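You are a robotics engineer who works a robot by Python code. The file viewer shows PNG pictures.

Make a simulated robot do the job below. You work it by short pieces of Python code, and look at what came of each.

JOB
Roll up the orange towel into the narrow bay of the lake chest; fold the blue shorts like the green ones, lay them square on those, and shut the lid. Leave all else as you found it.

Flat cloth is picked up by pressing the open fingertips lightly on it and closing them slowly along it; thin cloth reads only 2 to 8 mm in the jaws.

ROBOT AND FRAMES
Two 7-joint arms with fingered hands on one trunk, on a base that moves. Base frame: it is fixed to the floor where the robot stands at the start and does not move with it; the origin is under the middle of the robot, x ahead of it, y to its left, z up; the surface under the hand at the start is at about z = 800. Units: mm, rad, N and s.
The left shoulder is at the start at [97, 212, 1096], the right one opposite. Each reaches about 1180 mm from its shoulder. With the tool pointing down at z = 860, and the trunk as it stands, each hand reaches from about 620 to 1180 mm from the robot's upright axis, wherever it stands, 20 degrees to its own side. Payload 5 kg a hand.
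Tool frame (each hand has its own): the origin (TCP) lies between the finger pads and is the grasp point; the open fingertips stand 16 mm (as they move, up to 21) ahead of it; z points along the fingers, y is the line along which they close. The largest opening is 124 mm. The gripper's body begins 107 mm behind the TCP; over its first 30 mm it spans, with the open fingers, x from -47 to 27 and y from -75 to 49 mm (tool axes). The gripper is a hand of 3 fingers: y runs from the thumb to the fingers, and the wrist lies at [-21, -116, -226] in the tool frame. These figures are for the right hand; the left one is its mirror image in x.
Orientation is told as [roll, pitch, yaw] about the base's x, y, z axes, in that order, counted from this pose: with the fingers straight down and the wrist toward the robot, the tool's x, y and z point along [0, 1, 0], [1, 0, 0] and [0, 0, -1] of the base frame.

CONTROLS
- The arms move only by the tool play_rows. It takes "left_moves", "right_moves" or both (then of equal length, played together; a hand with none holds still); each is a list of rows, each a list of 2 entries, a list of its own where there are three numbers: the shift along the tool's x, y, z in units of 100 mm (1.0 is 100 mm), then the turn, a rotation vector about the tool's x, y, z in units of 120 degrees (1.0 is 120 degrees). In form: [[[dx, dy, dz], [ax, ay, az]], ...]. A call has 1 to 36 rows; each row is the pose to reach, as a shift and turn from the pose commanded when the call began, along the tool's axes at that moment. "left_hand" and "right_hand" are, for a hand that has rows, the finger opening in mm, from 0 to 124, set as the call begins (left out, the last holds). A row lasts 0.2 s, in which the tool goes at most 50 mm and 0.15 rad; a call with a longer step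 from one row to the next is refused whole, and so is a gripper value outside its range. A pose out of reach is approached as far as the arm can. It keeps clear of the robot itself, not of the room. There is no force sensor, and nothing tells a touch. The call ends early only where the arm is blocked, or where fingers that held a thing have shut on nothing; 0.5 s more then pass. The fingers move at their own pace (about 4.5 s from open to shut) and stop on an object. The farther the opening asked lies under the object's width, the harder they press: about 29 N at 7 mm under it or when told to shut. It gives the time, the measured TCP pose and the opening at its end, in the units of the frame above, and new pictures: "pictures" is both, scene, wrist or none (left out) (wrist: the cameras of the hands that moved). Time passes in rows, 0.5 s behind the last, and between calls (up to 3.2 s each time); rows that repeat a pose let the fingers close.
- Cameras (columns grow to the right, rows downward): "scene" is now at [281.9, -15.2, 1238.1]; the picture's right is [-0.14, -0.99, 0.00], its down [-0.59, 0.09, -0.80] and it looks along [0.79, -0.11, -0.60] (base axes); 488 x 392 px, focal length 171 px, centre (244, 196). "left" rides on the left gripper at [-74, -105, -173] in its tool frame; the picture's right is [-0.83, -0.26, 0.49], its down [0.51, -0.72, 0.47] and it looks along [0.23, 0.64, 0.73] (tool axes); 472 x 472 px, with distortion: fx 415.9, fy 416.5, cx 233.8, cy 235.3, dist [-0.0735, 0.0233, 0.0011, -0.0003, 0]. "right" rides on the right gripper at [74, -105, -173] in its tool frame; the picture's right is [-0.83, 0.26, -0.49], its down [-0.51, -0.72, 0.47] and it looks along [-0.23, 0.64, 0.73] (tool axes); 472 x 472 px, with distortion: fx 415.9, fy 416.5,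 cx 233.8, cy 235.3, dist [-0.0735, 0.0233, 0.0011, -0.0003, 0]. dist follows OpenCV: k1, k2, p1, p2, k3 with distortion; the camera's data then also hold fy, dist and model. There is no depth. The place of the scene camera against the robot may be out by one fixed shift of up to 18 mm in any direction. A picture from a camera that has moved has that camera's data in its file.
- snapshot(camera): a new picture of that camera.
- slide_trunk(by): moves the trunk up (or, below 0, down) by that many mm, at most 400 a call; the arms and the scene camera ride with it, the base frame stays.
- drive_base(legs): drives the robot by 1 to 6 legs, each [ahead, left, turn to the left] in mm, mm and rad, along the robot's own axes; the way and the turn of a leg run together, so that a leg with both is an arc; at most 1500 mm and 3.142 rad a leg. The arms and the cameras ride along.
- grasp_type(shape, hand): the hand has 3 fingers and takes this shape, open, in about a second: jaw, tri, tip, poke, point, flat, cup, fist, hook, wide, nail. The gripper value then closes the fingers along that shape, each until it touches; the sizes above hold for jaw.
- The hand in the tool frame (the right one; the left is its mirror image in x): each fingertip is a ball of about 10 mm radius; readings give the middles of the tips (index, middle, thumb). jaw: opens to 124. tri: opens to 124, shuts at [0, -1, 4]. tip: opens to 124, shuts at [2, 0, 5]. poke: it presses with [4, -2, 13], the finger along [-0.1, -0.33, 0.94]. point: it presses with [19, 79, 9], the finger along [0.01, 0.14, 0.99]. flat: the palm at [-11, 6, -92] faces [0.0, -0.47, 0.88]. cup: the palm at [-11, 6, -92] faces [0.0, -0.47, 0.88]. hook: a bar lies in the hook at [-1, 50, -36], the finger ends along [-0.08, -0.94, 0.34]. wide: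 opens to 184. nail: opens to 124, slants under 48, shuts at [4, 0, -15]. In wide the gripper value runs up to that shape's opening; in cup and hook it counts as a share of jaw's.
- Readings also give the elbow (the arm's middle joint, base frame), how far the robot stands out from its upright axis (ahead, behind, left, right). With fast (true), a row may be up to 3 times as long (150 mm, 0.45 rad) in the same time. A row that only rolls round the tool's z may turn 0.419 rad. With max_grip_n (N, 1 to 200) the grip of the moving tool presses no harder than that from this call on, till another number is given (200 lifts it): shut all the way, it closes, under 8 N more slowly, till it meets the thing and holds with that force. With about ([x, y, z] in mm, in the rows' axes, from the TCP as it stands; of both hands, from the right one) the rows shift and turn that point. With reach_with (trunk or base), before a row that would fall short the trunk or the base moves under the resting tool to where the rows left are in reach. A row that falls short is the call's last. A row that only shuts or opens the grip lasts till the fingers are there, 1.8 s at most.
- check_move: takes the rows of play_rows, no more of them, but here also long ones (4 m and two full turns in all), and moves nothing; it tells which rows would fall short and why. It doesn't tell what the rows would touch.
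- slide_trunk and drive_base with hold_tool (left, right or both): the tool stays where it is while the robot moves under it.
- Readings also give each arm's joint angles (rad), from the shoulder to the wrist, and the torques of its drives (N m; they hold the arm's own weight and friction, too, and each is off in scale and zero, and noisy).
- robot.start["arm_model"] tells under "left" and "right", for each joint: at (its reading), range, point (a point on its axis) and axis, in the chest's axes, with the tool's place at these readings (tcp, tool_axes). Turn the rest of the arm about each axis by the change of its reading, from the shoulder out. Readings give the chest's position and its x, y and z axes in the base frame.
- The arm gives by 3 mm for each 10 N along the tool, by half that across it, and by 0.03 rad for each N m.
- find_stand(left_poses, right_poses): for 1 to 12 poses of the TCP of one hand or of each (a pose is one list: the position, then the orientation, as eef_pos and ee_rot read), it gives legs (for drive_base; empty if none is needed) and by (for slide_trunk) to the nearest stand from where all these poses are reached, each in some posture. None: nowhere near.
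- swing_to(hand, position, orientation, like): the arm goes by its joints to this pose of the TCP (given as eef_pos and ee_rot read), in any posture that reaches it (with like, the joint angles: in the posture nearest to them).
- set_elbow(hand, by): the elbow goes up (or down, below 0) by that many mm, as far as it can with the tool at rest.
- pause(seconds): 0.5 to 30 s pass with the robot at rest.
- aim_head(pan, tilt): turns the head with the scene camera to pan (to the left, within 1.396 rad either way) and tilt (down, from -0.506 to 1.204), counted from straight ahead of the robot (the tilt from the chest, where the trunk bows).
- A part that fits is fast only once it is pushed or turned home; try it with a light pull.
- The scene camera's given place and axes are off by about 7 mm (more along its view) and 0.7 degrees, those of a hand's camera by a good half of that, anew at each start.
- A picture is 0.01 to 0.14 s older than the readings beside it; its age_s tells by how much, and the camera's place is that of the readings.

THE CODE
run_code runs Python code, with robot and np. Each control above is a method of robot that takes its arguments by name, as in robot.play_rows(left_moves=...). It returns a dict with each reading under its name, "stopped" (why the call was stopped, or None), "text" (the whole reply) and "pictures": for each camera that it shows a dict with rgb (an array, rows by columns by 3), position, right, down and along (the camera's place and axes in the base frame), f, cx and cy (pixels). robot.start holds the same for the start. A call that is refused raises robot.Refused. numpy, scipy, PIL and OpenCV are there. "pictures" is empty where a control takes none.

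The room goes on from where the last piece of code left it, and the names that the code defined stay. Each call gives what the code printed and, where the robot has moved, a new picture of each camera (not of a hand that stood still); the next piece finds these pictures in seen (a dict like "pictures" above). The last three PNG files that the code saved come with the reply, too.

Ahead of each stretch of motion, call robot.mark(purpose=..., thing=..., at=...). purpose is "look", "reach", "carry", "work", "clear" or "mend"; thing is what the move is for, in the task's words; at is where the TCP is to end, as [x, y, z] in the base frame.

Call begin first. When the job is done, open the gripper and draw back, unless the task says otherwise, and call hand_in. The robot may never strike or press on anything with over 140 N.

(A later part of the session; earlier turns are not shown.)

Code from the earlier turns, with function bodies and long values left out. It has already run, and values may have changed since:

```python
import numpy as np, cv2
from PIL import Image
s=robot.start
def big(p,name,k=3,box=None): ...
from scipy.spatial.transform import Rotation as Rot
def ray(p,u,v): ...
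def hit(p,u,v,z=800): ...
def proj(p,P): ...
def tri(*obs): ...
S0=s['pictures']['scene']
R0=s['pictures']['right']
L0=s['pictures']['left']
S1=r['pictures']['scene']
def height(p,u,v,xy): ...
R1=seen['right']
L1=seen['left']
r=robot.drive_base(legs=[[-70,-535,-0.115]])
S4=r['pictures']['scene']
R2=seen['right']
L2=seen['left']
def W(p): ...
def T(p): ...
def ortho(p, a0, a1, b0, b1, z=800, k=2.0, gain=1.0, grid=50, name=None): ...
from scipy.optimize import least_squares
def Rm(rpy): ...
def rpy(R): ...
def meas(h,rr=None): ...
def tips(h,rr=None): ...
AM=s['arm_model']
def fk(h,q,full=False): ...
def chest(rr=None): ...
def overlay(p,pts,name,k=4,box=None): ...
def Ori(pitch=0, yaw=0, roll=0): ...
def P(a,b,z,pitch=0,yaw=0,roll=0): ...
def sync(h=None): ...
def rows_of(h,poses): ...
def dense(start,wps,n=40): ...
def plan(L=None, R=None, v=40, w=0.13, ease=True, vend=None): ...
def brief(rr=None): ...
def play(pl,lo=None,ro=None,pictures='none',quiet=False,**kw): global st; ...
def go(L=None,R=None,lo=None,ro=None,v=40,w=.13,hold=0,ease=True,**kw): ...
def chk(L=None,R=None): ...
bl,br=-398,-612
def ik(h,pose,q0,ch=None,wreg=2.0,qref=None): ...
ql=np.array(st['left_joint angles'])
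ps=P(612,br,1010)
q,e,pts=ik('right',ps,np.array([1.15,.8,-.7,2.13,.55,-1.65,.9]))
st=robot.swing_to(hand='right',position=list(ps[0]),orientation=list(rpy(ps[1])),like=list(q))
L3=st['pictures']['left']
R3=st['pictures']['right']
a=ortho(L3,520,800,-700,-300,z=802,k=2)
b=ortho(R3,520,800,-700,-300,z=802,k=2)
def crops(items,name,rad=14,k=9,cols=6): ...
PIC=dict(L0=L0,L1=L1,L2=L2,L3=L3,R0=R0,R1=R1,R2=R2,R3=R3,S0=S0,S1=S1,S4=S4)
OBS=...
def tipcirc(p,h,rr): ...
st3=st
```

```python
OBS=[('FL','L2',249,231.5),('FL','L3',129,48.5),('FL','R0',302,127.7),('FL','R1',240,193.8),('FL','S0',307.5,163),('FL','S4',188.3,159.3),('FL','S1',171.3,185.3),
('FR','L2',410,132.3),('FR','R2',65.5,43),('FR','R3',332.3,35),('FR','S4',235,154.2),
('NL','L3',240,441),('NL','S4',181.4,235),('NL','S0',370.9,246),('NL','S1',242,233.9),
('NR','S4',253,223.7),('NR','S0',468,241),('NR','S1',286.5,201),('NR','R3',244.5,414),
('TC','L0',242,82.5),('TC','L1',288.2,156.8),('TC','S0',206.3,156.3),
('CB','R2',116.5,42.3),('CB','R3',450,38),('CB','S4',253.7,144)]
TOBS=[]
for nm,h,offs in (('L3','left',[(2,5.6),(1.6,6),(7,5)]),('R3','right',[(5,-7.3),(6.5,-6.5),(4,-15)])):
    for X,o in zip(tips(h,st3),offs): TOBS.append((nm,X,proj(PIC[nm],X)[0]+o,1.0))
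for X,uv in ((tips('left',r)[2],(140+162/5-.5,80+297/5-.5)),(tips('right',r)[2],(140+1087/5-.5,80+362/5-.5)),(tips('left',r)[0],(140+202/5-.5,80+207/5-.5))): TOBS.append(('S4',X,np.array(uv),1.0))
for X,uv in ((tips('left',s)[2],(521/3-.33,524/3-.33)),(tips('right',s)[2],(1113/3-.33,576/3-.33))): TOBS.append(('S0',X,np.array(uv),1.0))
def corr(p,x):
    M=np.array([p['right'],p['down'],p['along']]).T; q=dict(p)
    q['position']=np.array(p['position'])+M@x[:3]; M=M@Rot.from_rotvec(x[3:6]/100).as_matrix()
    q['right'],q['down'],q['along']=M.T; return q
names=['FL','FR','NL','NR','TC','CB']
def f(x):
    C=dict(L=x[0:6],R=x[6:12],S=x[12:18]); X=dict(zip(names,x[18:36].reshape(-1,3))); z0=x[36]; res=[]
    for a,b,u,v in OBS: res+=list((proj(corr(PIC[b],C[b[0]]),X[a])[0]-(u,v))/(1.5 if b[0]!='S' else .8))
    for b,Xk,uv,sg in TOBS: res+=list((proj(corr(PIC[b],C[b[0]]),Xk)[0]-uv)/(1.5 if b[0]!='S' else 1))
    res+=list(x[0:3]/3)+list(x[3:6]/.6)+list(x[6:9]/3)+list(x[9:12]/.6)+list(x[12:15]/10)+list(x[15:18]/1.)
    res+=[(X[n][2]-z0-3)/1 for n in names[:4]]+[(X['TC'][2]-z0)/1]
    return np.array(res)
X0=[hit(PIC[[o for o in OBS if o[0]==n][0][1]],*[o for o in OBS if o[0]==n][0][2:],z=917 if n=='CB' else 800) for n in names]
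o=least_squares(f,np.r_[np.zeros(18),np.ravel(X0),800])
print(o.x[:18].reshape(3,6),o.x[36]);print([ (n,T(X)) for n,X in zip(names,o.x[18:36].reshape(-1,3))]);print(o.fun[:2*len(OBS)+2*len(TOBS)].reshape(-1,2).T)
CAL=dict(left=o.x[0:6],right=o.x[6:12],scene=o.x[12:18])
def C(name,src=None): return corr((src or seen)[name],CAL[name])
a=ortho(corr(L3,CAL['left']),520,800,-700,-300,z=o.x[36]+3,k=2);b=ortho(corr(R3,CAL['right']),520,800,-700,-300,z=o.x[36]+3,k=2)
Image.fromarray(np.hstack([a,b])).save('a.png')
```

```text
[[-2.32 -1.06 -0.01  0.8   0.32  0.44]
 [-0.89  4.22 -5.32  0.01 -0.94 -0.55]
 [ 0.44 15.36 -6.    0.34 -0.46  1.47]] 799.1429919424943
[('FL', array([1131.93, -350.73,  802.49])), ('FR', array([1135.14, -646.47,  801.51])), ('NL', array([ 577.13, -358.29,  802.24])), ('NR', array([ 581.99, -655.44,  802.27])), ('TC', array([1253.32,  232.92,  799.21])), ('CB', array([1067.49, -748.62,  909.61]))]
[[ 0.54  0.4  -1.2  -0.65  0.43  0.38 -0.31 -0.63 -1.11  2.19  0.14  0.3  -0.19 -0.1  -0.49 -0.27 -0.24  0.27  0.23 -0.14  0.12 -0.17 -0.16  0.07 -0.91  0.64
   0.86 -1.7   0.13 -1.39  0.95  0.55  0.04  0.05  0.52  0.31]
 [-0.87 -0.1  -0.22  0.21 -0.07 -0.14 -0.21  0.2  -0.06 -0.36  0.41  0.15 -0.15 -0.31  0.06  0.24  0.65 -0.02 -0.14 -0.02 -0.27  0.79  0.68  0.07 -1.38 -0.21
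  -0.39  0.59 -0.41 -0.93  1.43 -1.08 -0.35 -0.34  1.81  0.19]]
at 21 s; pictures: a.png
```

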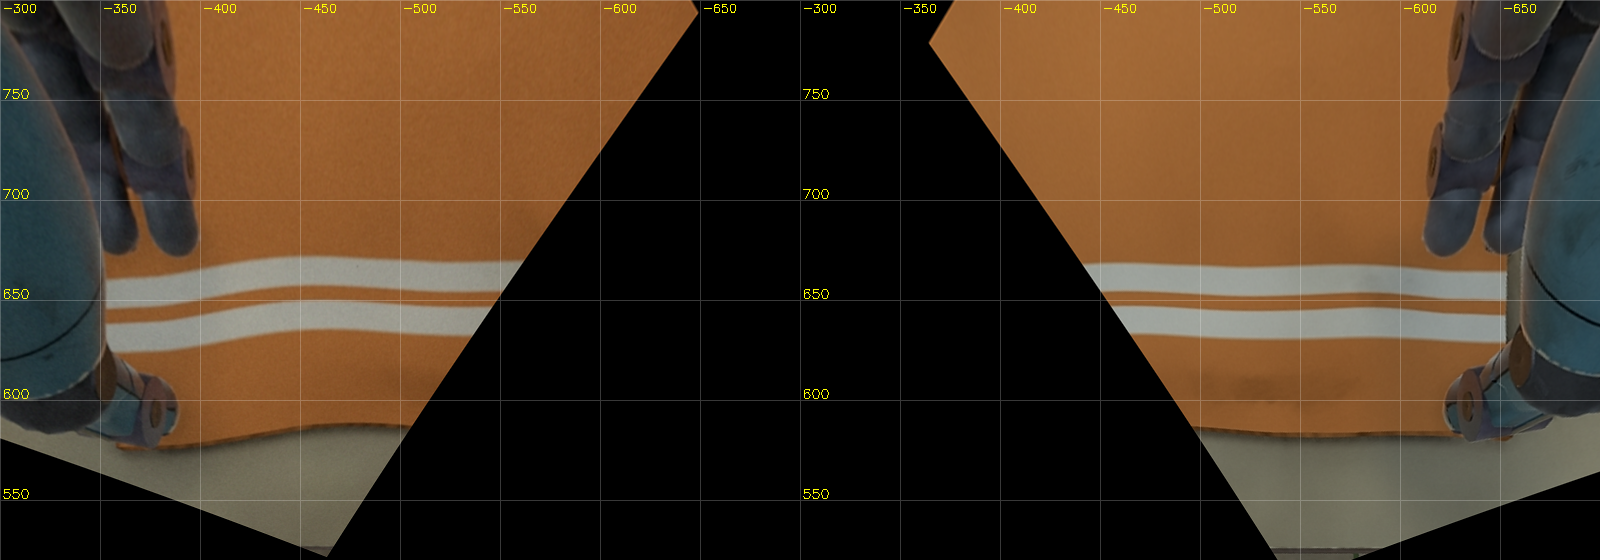

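```python
robot.mark(purpose='reach',thing='orange towel',at=list(W([608,br,814])))
go([P(603,bl,825,-3),P(603,bl,814,-3)],[P(608,br,825,-3),P(608,br,814,-3)],v=[25,8],hold=1)
```

```text
t 22.7 stopped None
left [ 603.5 -398.3  814.2] rpy [-0.1 -2.9 -0.2] err [ 0.5 -0.3  0.2] open 48.1 q [0.822, 0.702, -0.731, 2.122, 0.276, -1.415, 0.895] tq [26.06, 11.13, 13.07, 10.77] elb [199. -46. 934.] tips [[-7.8, 33.0, 4.9], [15.2, 33.9, 5.4], [0.2, -35.2, 2.9]]
right [ 607.4 -612.   813.8] rpy [-0.  -2.8  0.1] err [-0.6 -0.  -0.2] open 48.1 q [1.065, 0.648, -1.047, 2.079, 0.262, -1.48, 1.122] tq [31.02, 7.27, 14.83, 8.59] elb [  282. -1023.   964.] tips [[7.2, 33.1, 5.1], [-14.8, 33.8, 5.4], [0.1, -35.3, 2.8]]
at 23 s; pictures: scene, right, left
```

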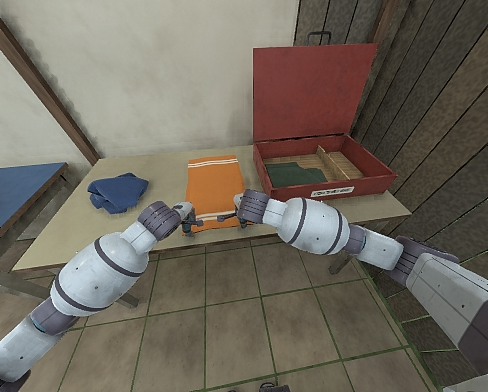

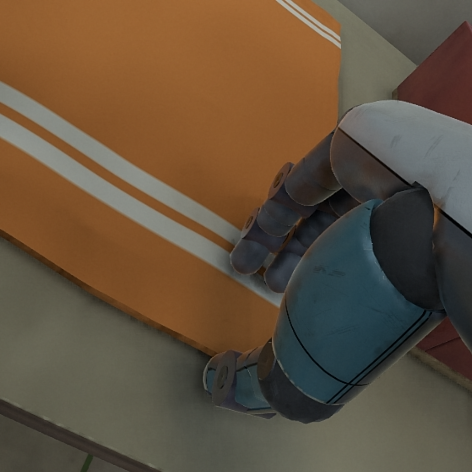

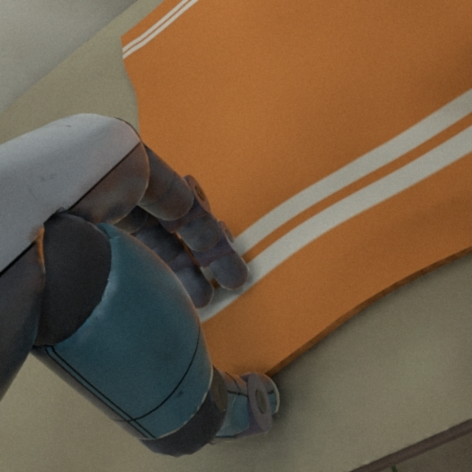

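```python
go([P(603,bl,811,-3)],[P(608,br,811,-3)],v=8,hold=1)
```

```text
t 23.5 stopped None
left [ 603.3 -398.2  813.8] rpy [-0.1 -2.8 -0.1] err [ 0.3 -0.2  2.8] open 48.1 q [0.822, 0.702, -0.73, 2.121, 0.279, -1.415, 0.894] tq [23.25, 11.19, 10.35, 8.62] elb [199. -46. 933.] tips [[-7.8, 33.0, 4.9], [15.2, 33.9, 5.4], [0.2, -35.2, 2.9]]
right [ 607.  -612.2  811.1] rpy [-0.  -2.7  0.1] err [-1.  -0.2  0.1] open 48.1 q [1.059, 0.648, -1.047, 2.073, 0.26, -1.475, 1.122] tq [30.58, 6.56, 13.6, 7.6] elb [  281. -1023.   963.] tips [[7.2, 33.1, 5.1], [-14.8, 33.8, 5.4], [0.1, -35.3, 2.8]]
at 24 s; pictures: scene
```

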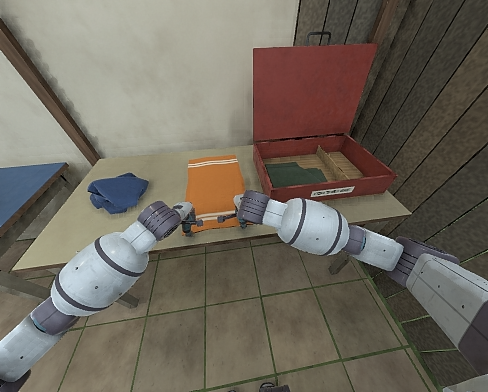

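```python
robot.mark(purpose='work',thing='orange towel',at=list(W([608,br,810])))
go([P(603,bl,812,-2)],[P(608,br,809,-2)],lo=0,ro=0,v=8,hold=8)
def hands(name='a.png',k=2,gain=1.5):
    ims=[cv2.resize(np.clip(robot.snapshot(camera=h)['pictures'][h]['rgb']*gain,0,255).astype('u1'),None,fx=k,fy=k,interpolation=cv2.INTER_CUBIC) for h in ('left','right')]
    Image.fromarray(np.hstack(ims)).save(name)
hands(k=1.7)
```

```text
t 25.8 stopped None
left [ 603.5 -398.1  814.4] rpy [ 0.  -2.2 -0.1] err [ 0.5 -0.1  2.4] open 7.0 q [0.827, 0.698, -0.73, 2.119, 0.288, -1.426, 0.888] tq [23.12, 10.66, 10.13, 9.1] elb [201. -47. 934.] tips [[-8.3, 13.4, 5.1], [15.4, 8.4, 6.2], [-1.5, -23.4, 5.6]]
right [ 608.1 -612.1  811.4] rpy [-0.2 -2.1  0.1] err [ 0.1 -0.1  2.4] open 6.2 q [1.066, 0.642, -1.047, 2.068, 0.272, -1.484, 1.115] tq [28.35, 7.28, 11.64, 6.86] elb [  283. -1021.   964.] tips [[7.5, 12.6, 5.1], [-15.3, 6.4, 6.2], [0.3, -20.7, 3.4]]
at 26 s; pictures: scene, right, left, a.png
```

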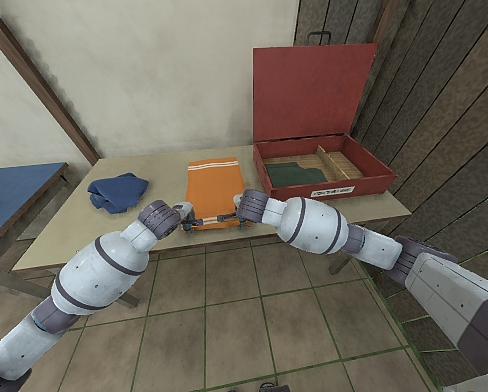

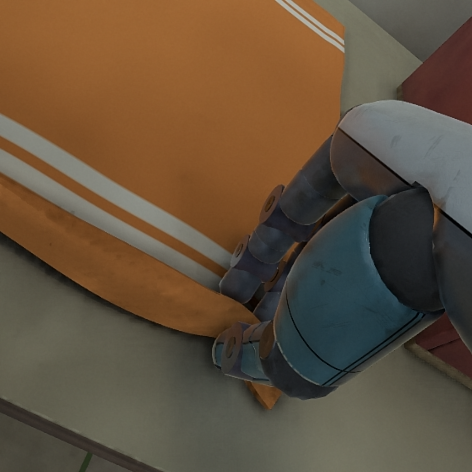

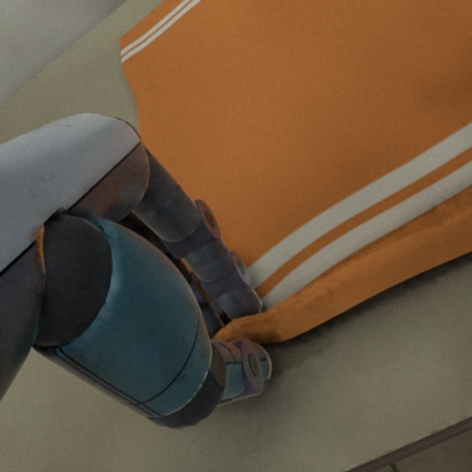

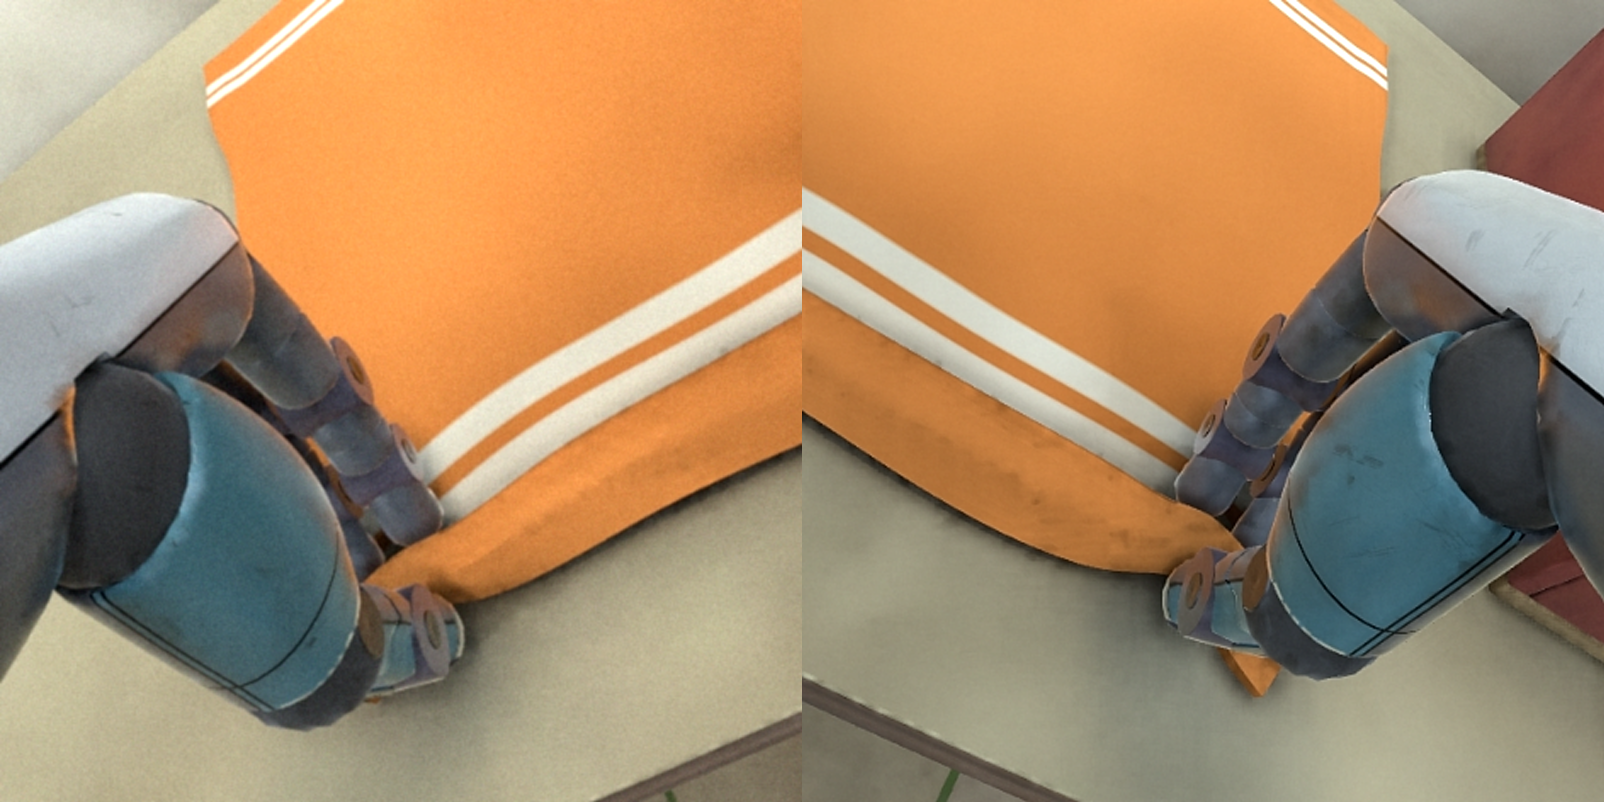

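```python
robot.mark(purpose='work',thing='orange towel',at=list(W([672,br,834])))
path=[(604,826,2),(612,843,14),(632,853,30),(655,848,44),(670,836,50)]
go([P(a,bl,z+2,p) for a,z,p in path],[P(a+4,br,z,p) for a,z,p in path],v=18,w=.11,hold=1)
hands(k=1.7)
def scn(name='b.png',k=6,box=(150,130,290,250)):
    p=robot.snapshot(camera='scene')['pictures']['scene']; big(p,name,k,box); return corr(p,CAL['scene'])
_=scn()
```

```text
t 28.7 stopped None
left [ 669.7 -398.3  838.3] rpy [-0.  50.  -0.2] err [-0.3 -0.3  0.3] open 0.0 q [1.388, 0.487, -0.977, 1.319, 1.129, -1.862, 0.663] tq [44.01, 5.69, 15.04, 6.99] elb [ 396. -138. 1043.] tips [[-11.2, 5.3, 4.9], [17.0, 0.9, 2.5], [-1.8, -12.8, 3.6]]
right [ 672.2 -611.2  835.9] rpy [-0.3 49.9 -0.1] err [-1.8  0.8 -0.1] open 0.0 q [1.438, 0.379, -1.066, 1.272, 1.155, -1.827, 0.763] tq [47.92, 3.7, 15.04, 6.11] elb [ 424. -907. 1050.] tips [[9.4, 7.3, 5.1], [-16.6, 0.7, 3.5], [-0.4, -12.0, 3.2]]
at 29 s; pictures: scene, right, left, a.png, b.png
```

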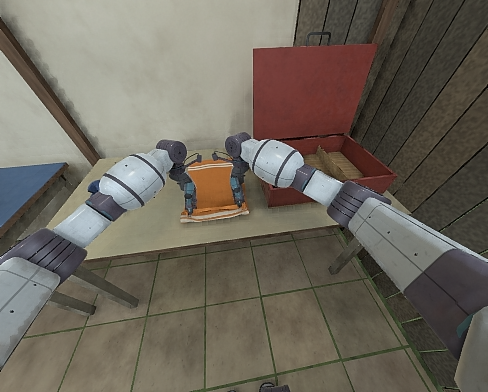

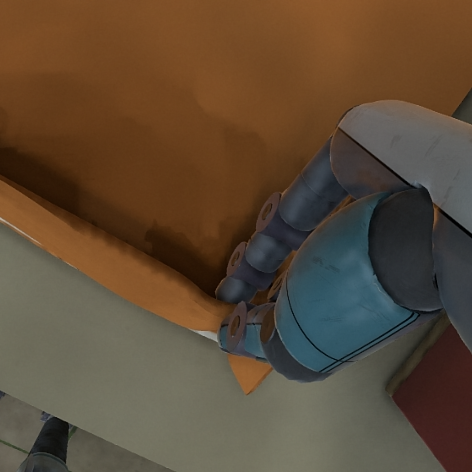

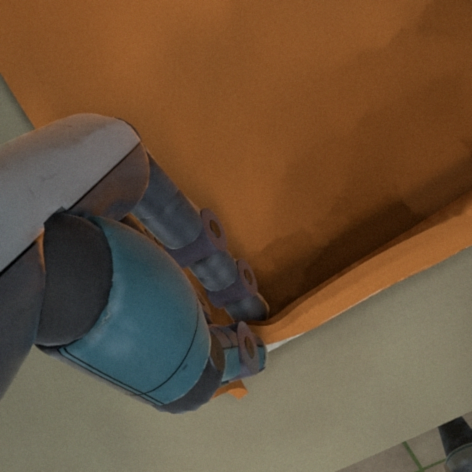

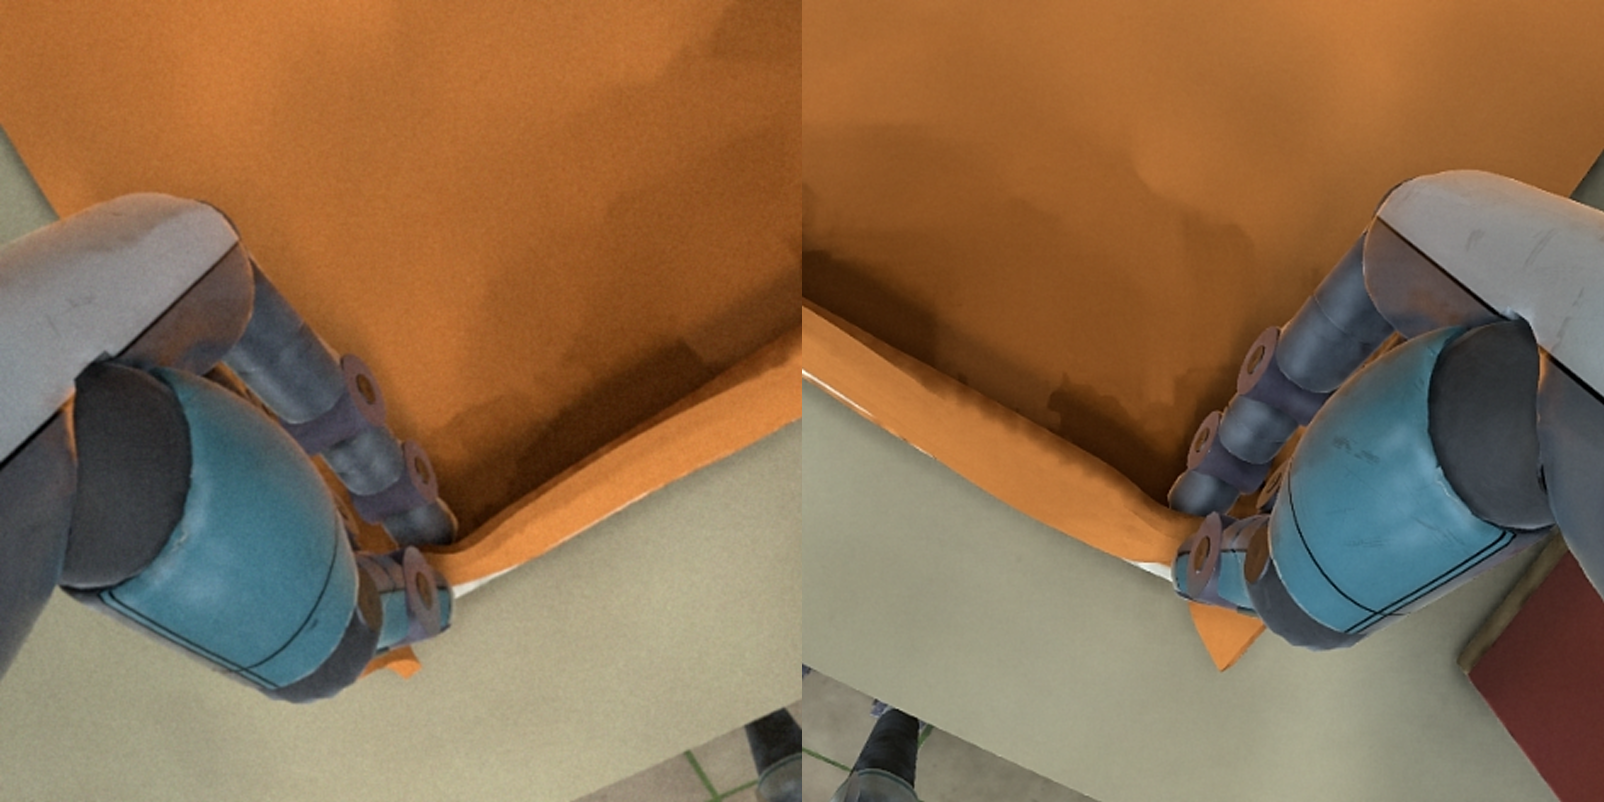

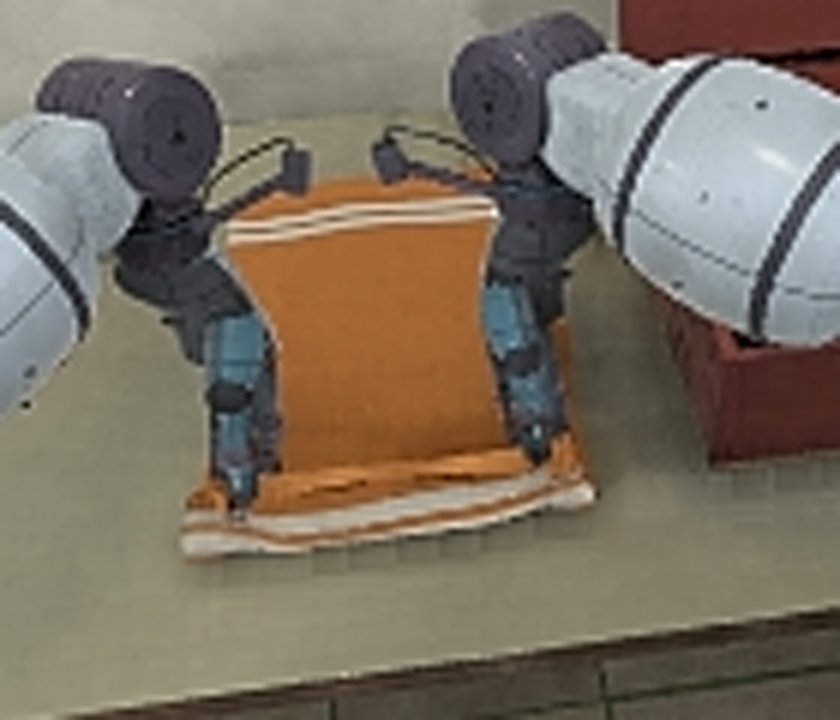

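```python
go([P(679,bl,831,50)],[P(683,br,829,50)],v=10,quiet=True)
robot.mark(purpose='clear',thing='orange towel',at=list(W([700,br,870])))
path=[(682,833,48),(686,837,46)]
pl=plan([P(a,bl,z+2,p) for a,z,p in path],[P(a+4,br,z,p) for a,z,p in path],v=2.5,ease=False)
play(pl,lo=26,ro=26,quiet=True)
path=[(712,850,40),(705,875,20)]
go([P(a,bl,z+2,p) for a,z,p in path],[P(a+4,br,z,p) for a,z,p in path],v=15,w=.11,hold=1,lo=40,ro=40)
hands(k=1.7);_=scn()
```

```text
t 33.2 stopped None
left [ 704.9 -397.9  877.1] rpy [-0.1 20.  -0.2] err [-0.1  0.1  0.1] open 40.2 q [1.384, 0.658, -1.025, 1.689, 0.895, -1.555, 0.833] tq [40.23, 5.04, 17.7, 6.35] elb [ 362.  -67. 1064.] tips [[-8.9, 29.7, 5.7], [15.6, 28.7, 4.0], [-0.2, -31.0, 2.6]]
right [ 708.2 -611.5  874.8] rpy [ 0.2 20.   0.3] err [-0.8  0.5 -0.2] open 40.0 q [1.417, 0.524, -1.075, 1.648, 0.85, -1.59, 0.922] tq [44.41, 2.6, 17.34, 6.07] elb [ 398. -970. 1056.] tips [[7.5, 30.1, 5.2], [-15.6, 30.0, 4.9], [-0.9, -30.2, 3.6]]
at 33 s; pictures: scene, right, left, a.png, b.png
```

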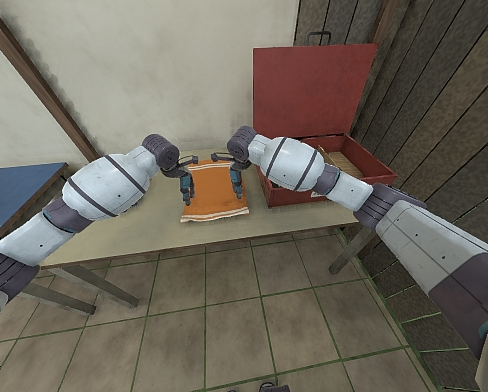

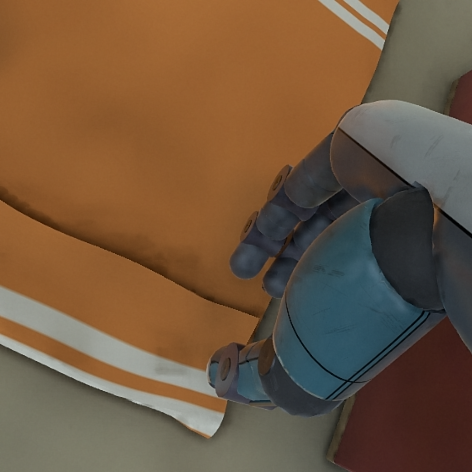

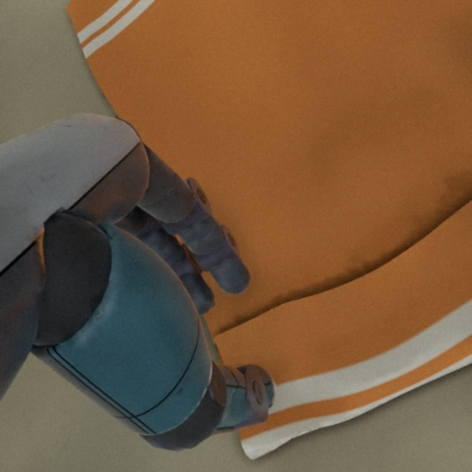

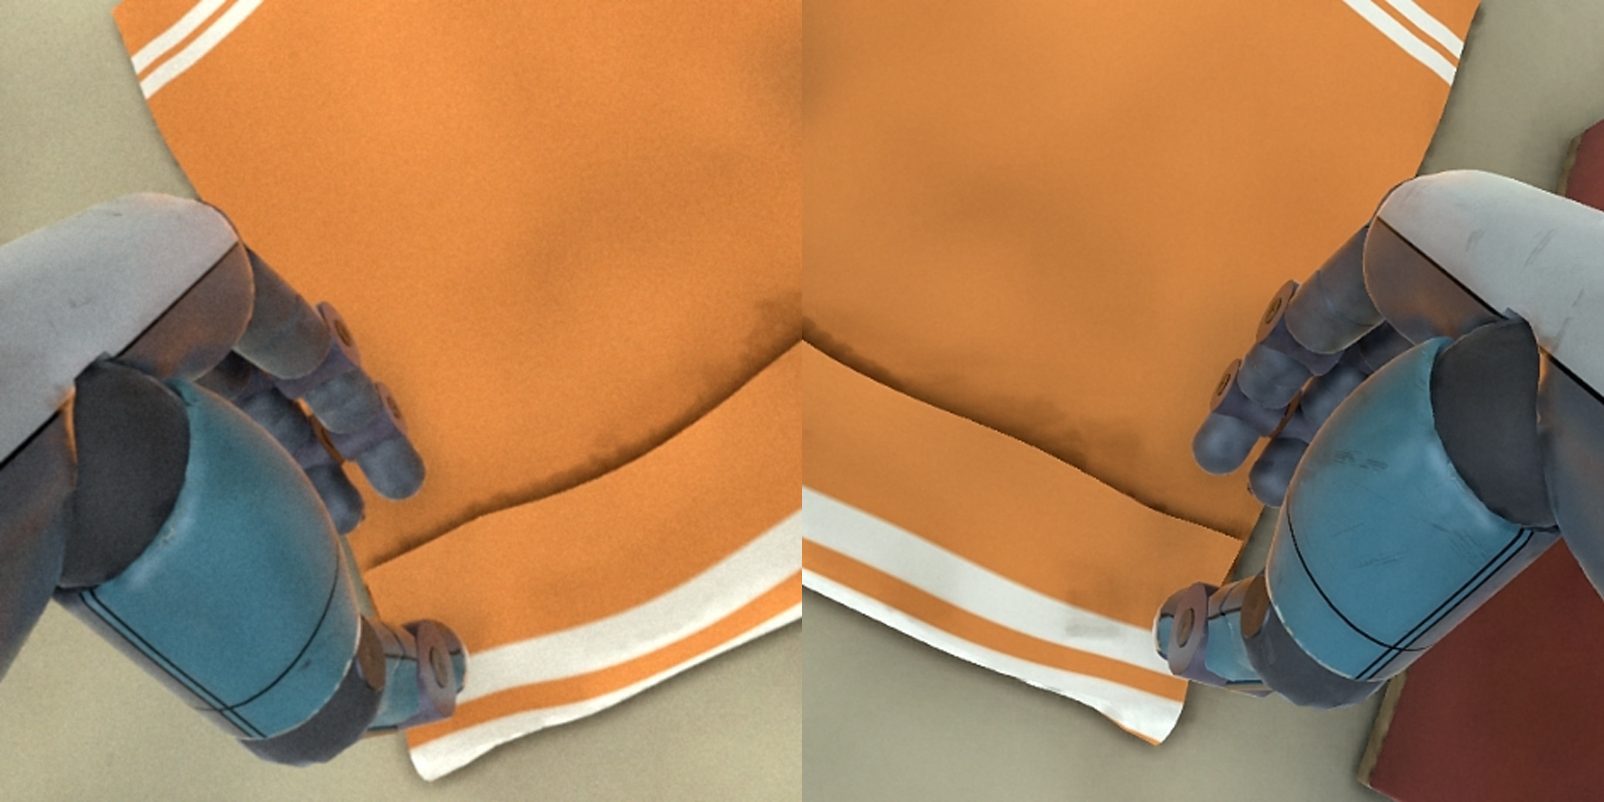

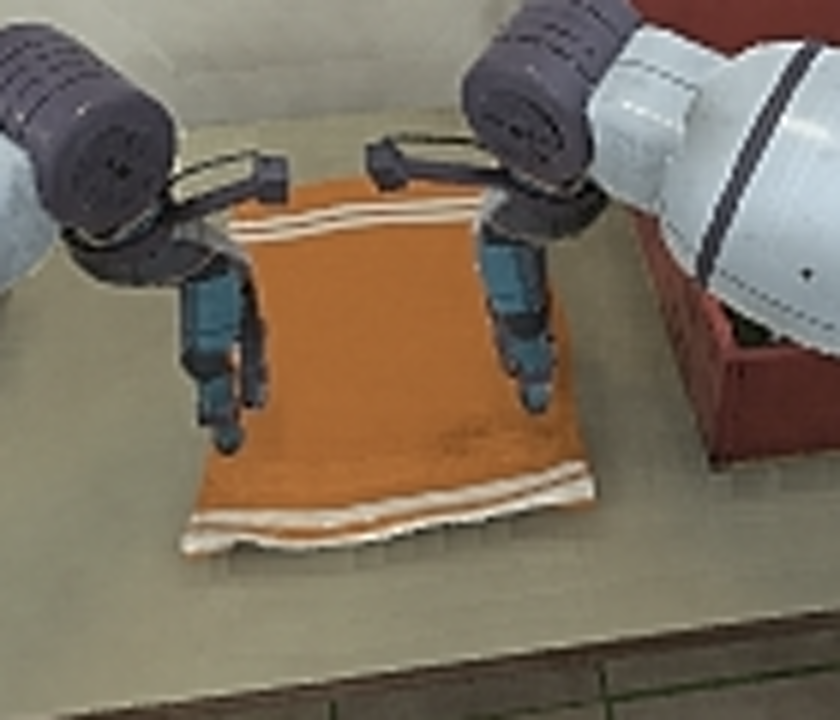

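```python
def snap(h): return corr(robot.snapshot(camera=h)['pictures'][h],CAL[h])
Lp,Rp,Sp=snap('left'),snap('right'),snap('scene')
a=ortho(Lp,600,780,-700,-300,z=812,k=2,gain=1.4);b=ortho(Rp,600,780,-700,-300,z=812,k=2,gain=1.4);c=ortho(Sp,600,780,-700,-300,z=812,k=2,gain=1.2)
Image.fromarray(np.vstack([np.hstack([a,b]),np.hstack([c,c*0])])).save('a.png')
print(T(Lp['position']),T(Rp['position']),T(Sp['position']))
```

```text
[ 668.23 -469.22 1076.08] [ 662.34 -539.51 1076.37] [ 166.93 -560.99 1407.5 ]
at 33 s; pictures: a.png
```

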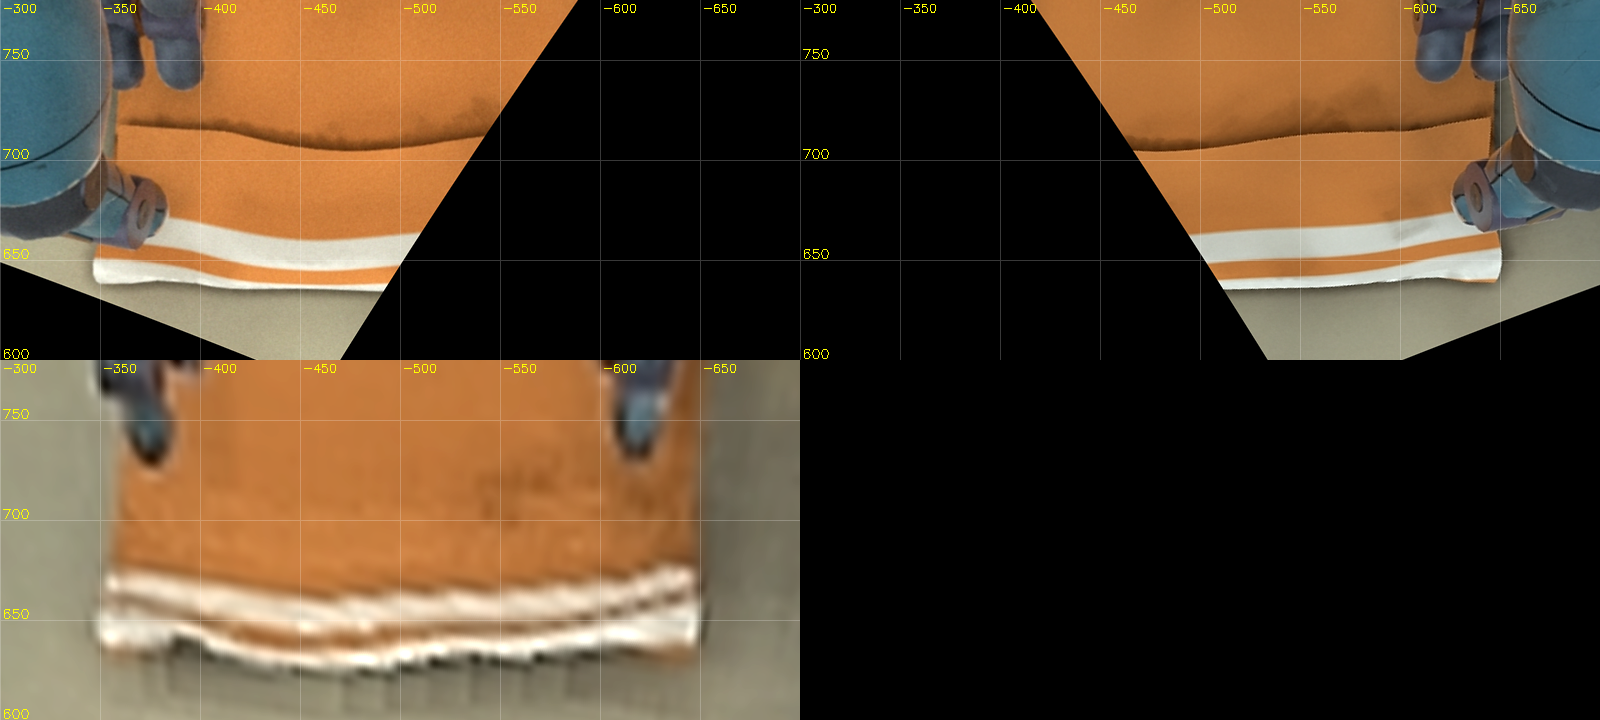

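```python
def both(path,dl=(0,0,3),dr=(0,0,0)):
    return [P(x[0]+dl[0],bl+dl[1],x[1]+dl[2],x[2]) for x in path],[P(x[0]+dr[0],br+dr[1],x[1]+dr[2],x[2]) for x in path]
robot.mark(purpose='reach',thing='orange towel',at=list(W([688,br,811])))
go(*both([(692,840,4),(688,822,0),(688,811,0)]),lo=44,ro=44,v=[25,18,8],hold=1)
robot.mark(purpose='work',thing='orange towel',at=list(W([710,br,812])))
pl=plan(*both([(710,812,0)]),v=2.5,ease=False)
for h in pl: pl[h]+=[pl[h][-1]]
play(pl,lo=0,ro=0)
hands(k=1.7);_=scn()
```

```text
t 35.0 stopped None
left [ 688.  -398.3  816.7] rpy [0.1 0.1 0.1] err [-0.  -0.3  2.7] open 44.0 q [1.196, 0.754, -1.061, 1.894, 0.482, -1.3, 1.019] tq [30.78, 8.28, 13.92, 6.95] elb [ 297.  -32. 1023.] tips [[-8.5, 32.4, 5.1], [15.5, 31.3, 4.5], [0.2, -32.3, 3.5]]
right [ 687.3 -611.8  813.3] rpy [-0.   0.2  0.1] err [-0.7  0.2  2.3] open 45.1 q [1.262, 0.618, -1.161, 1.859, 0.431, -1.375, 1.117] tq [33.62, 5.42, 13.01, 5.6] elb [  341. -1009.  1013.] tips [[8.3, 31.6, 4.9], [-16.5, 31.9, 5.3], [-0.2, -32.2, 3.5]]
t 37.5 stopped None
left [ 709.8 -398.8  817.8] rpy [0.1 0.  0.1] err [-0.2 -0.8  2.8] open 0.0 q [1.227, 0.731, -1.066, 1.84, 0.499, -1.281, 0.998] tq [32.33, 9.0, 14.85, 6.22] elb [ 309.  -40. 1025.] tips [[-8.4, 4.6, 4.3], [14.7, 3.8, 5.1], [-0.5, -20.9, 4.0]]
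right [ 708.1 -611.2  814.1] rpy [-0.   0.1  0.1] err [-1.9  0.8  2.1] open 0.8 q [1.279, 0.599, -1.15, 1.806, 0.443, -1.354, 1.089] tq [35.86, 6.96, 15.05, 4.83] elb [  349. -1002.  1014.] tips [[6.8, 4.1, 5.2], [-15.8, 3.7, 4.0], [1.2, -16.9, 3.6]]
at 38 s; pictures: scene, right, left, a.png, b.png
```

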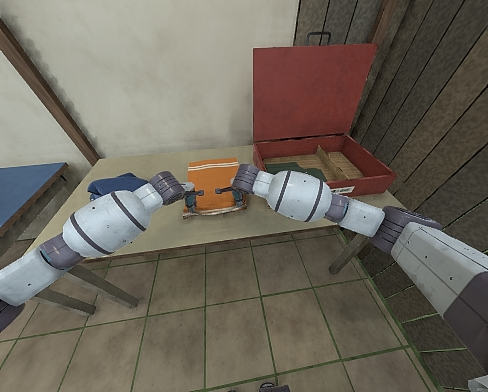

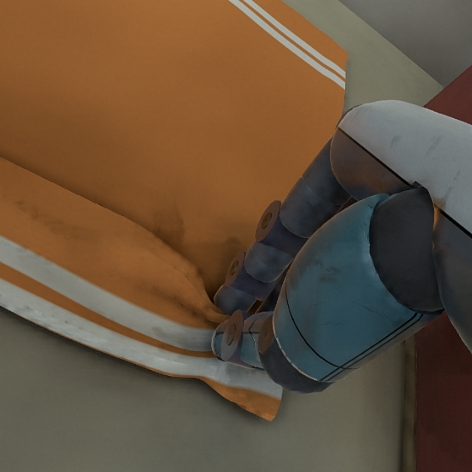

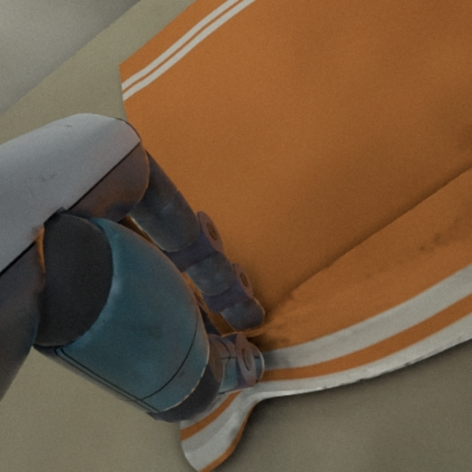

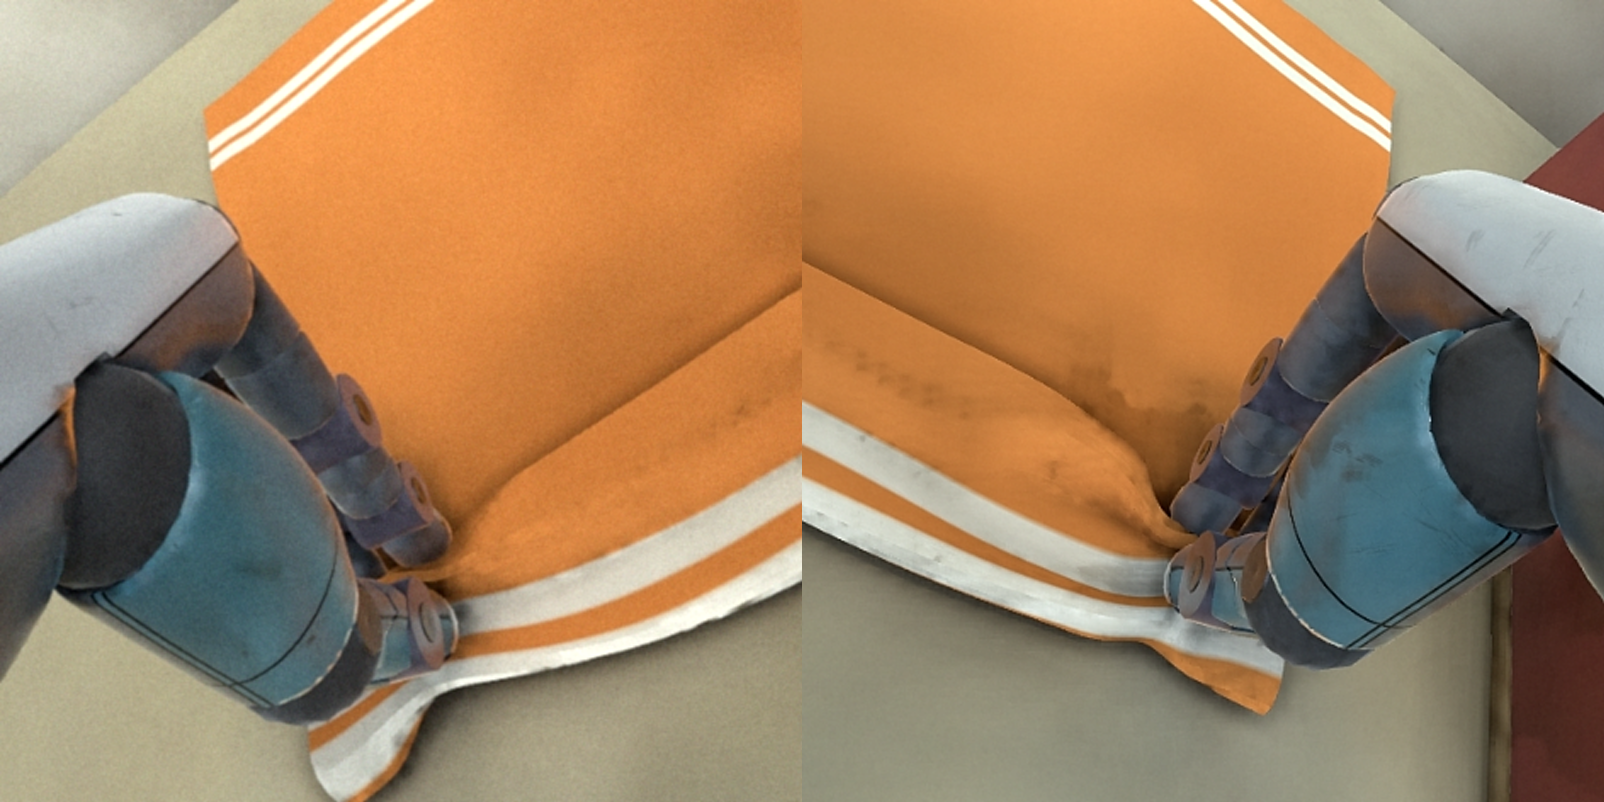

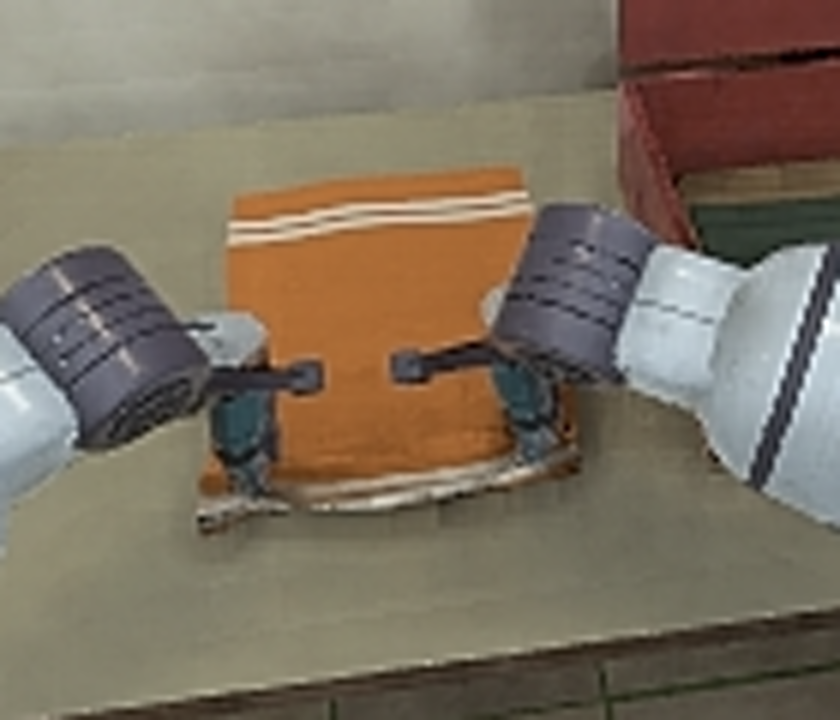

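```python
def view(a0,a1,z=812,name='a.png',k=2,b0=-700,b1=-300):
    global Lp,Rp,Sp
    Lp,Rp,Sp=snap('left'),snap('right'),snap('scene')
    a=ortho(Lp,a0,a1,b0,b1,z=z,k=k,gain=1.4);b=ortho(Rp,a0,a1,b0,b1,z=z,k=k,gain=1.4);c=ortho(Sp,a0,a1,b0,b1,z=z,k=k,gain=1.2)
    m=a.copy(); hw=m.shape[1]//2; m[:,hw:]=b[:,hw:]
    Image.fromarray(np.hstack([m,c])).save(name)
view(600,800,name='c.png')
robot.mark(purpose='work',thing='orange towel',at=list(W([690,br-3,838])))
go([P(706,bl+1,828,5),P(690,bl+3,841,20)],[P(706,br-1,825,5),P(690,br-3,838,20)],v=12,w=.1,hold=1)
hands(k=1.7);_=scn()
```

```text
t 39.4 stopped None
left [ 690.3 -395.6  841.4] rpy [-0.1 20.1 -0.1] err [ 0.3 -0.6  0.4] open 0.0 q [1.33, 0.672, -1.033, 1.705, 0.862, -1.515, 0.846] tq [38.97, 8.22, 17.28, 6.31] elb [ 347.  -62. 1048.] tips [[-9.7, 5.5, 4.7], [17.9, 2.4, 5.4], [1.0, -16.1, 3.8]]
right [ 689.  -614.2  837.3] rpy [ 0.3 20.2  0.1] err [-1.   0.8 -0.7] open 0.0 q [1.365, 0.543, -1.096, 1.674, 0.819, -1.552, 0.948] tq [43.07, 5.29, 16.78, 5.74] elb [ 382. -980. 1039.] tips [[8.9, 2.3, 4.3], [-13.6, 1.4, 4.0], [1.9, -16.4, 3.4]]
at 39 s; pictures: scene, right, left, c.png, a.png, b.png
```

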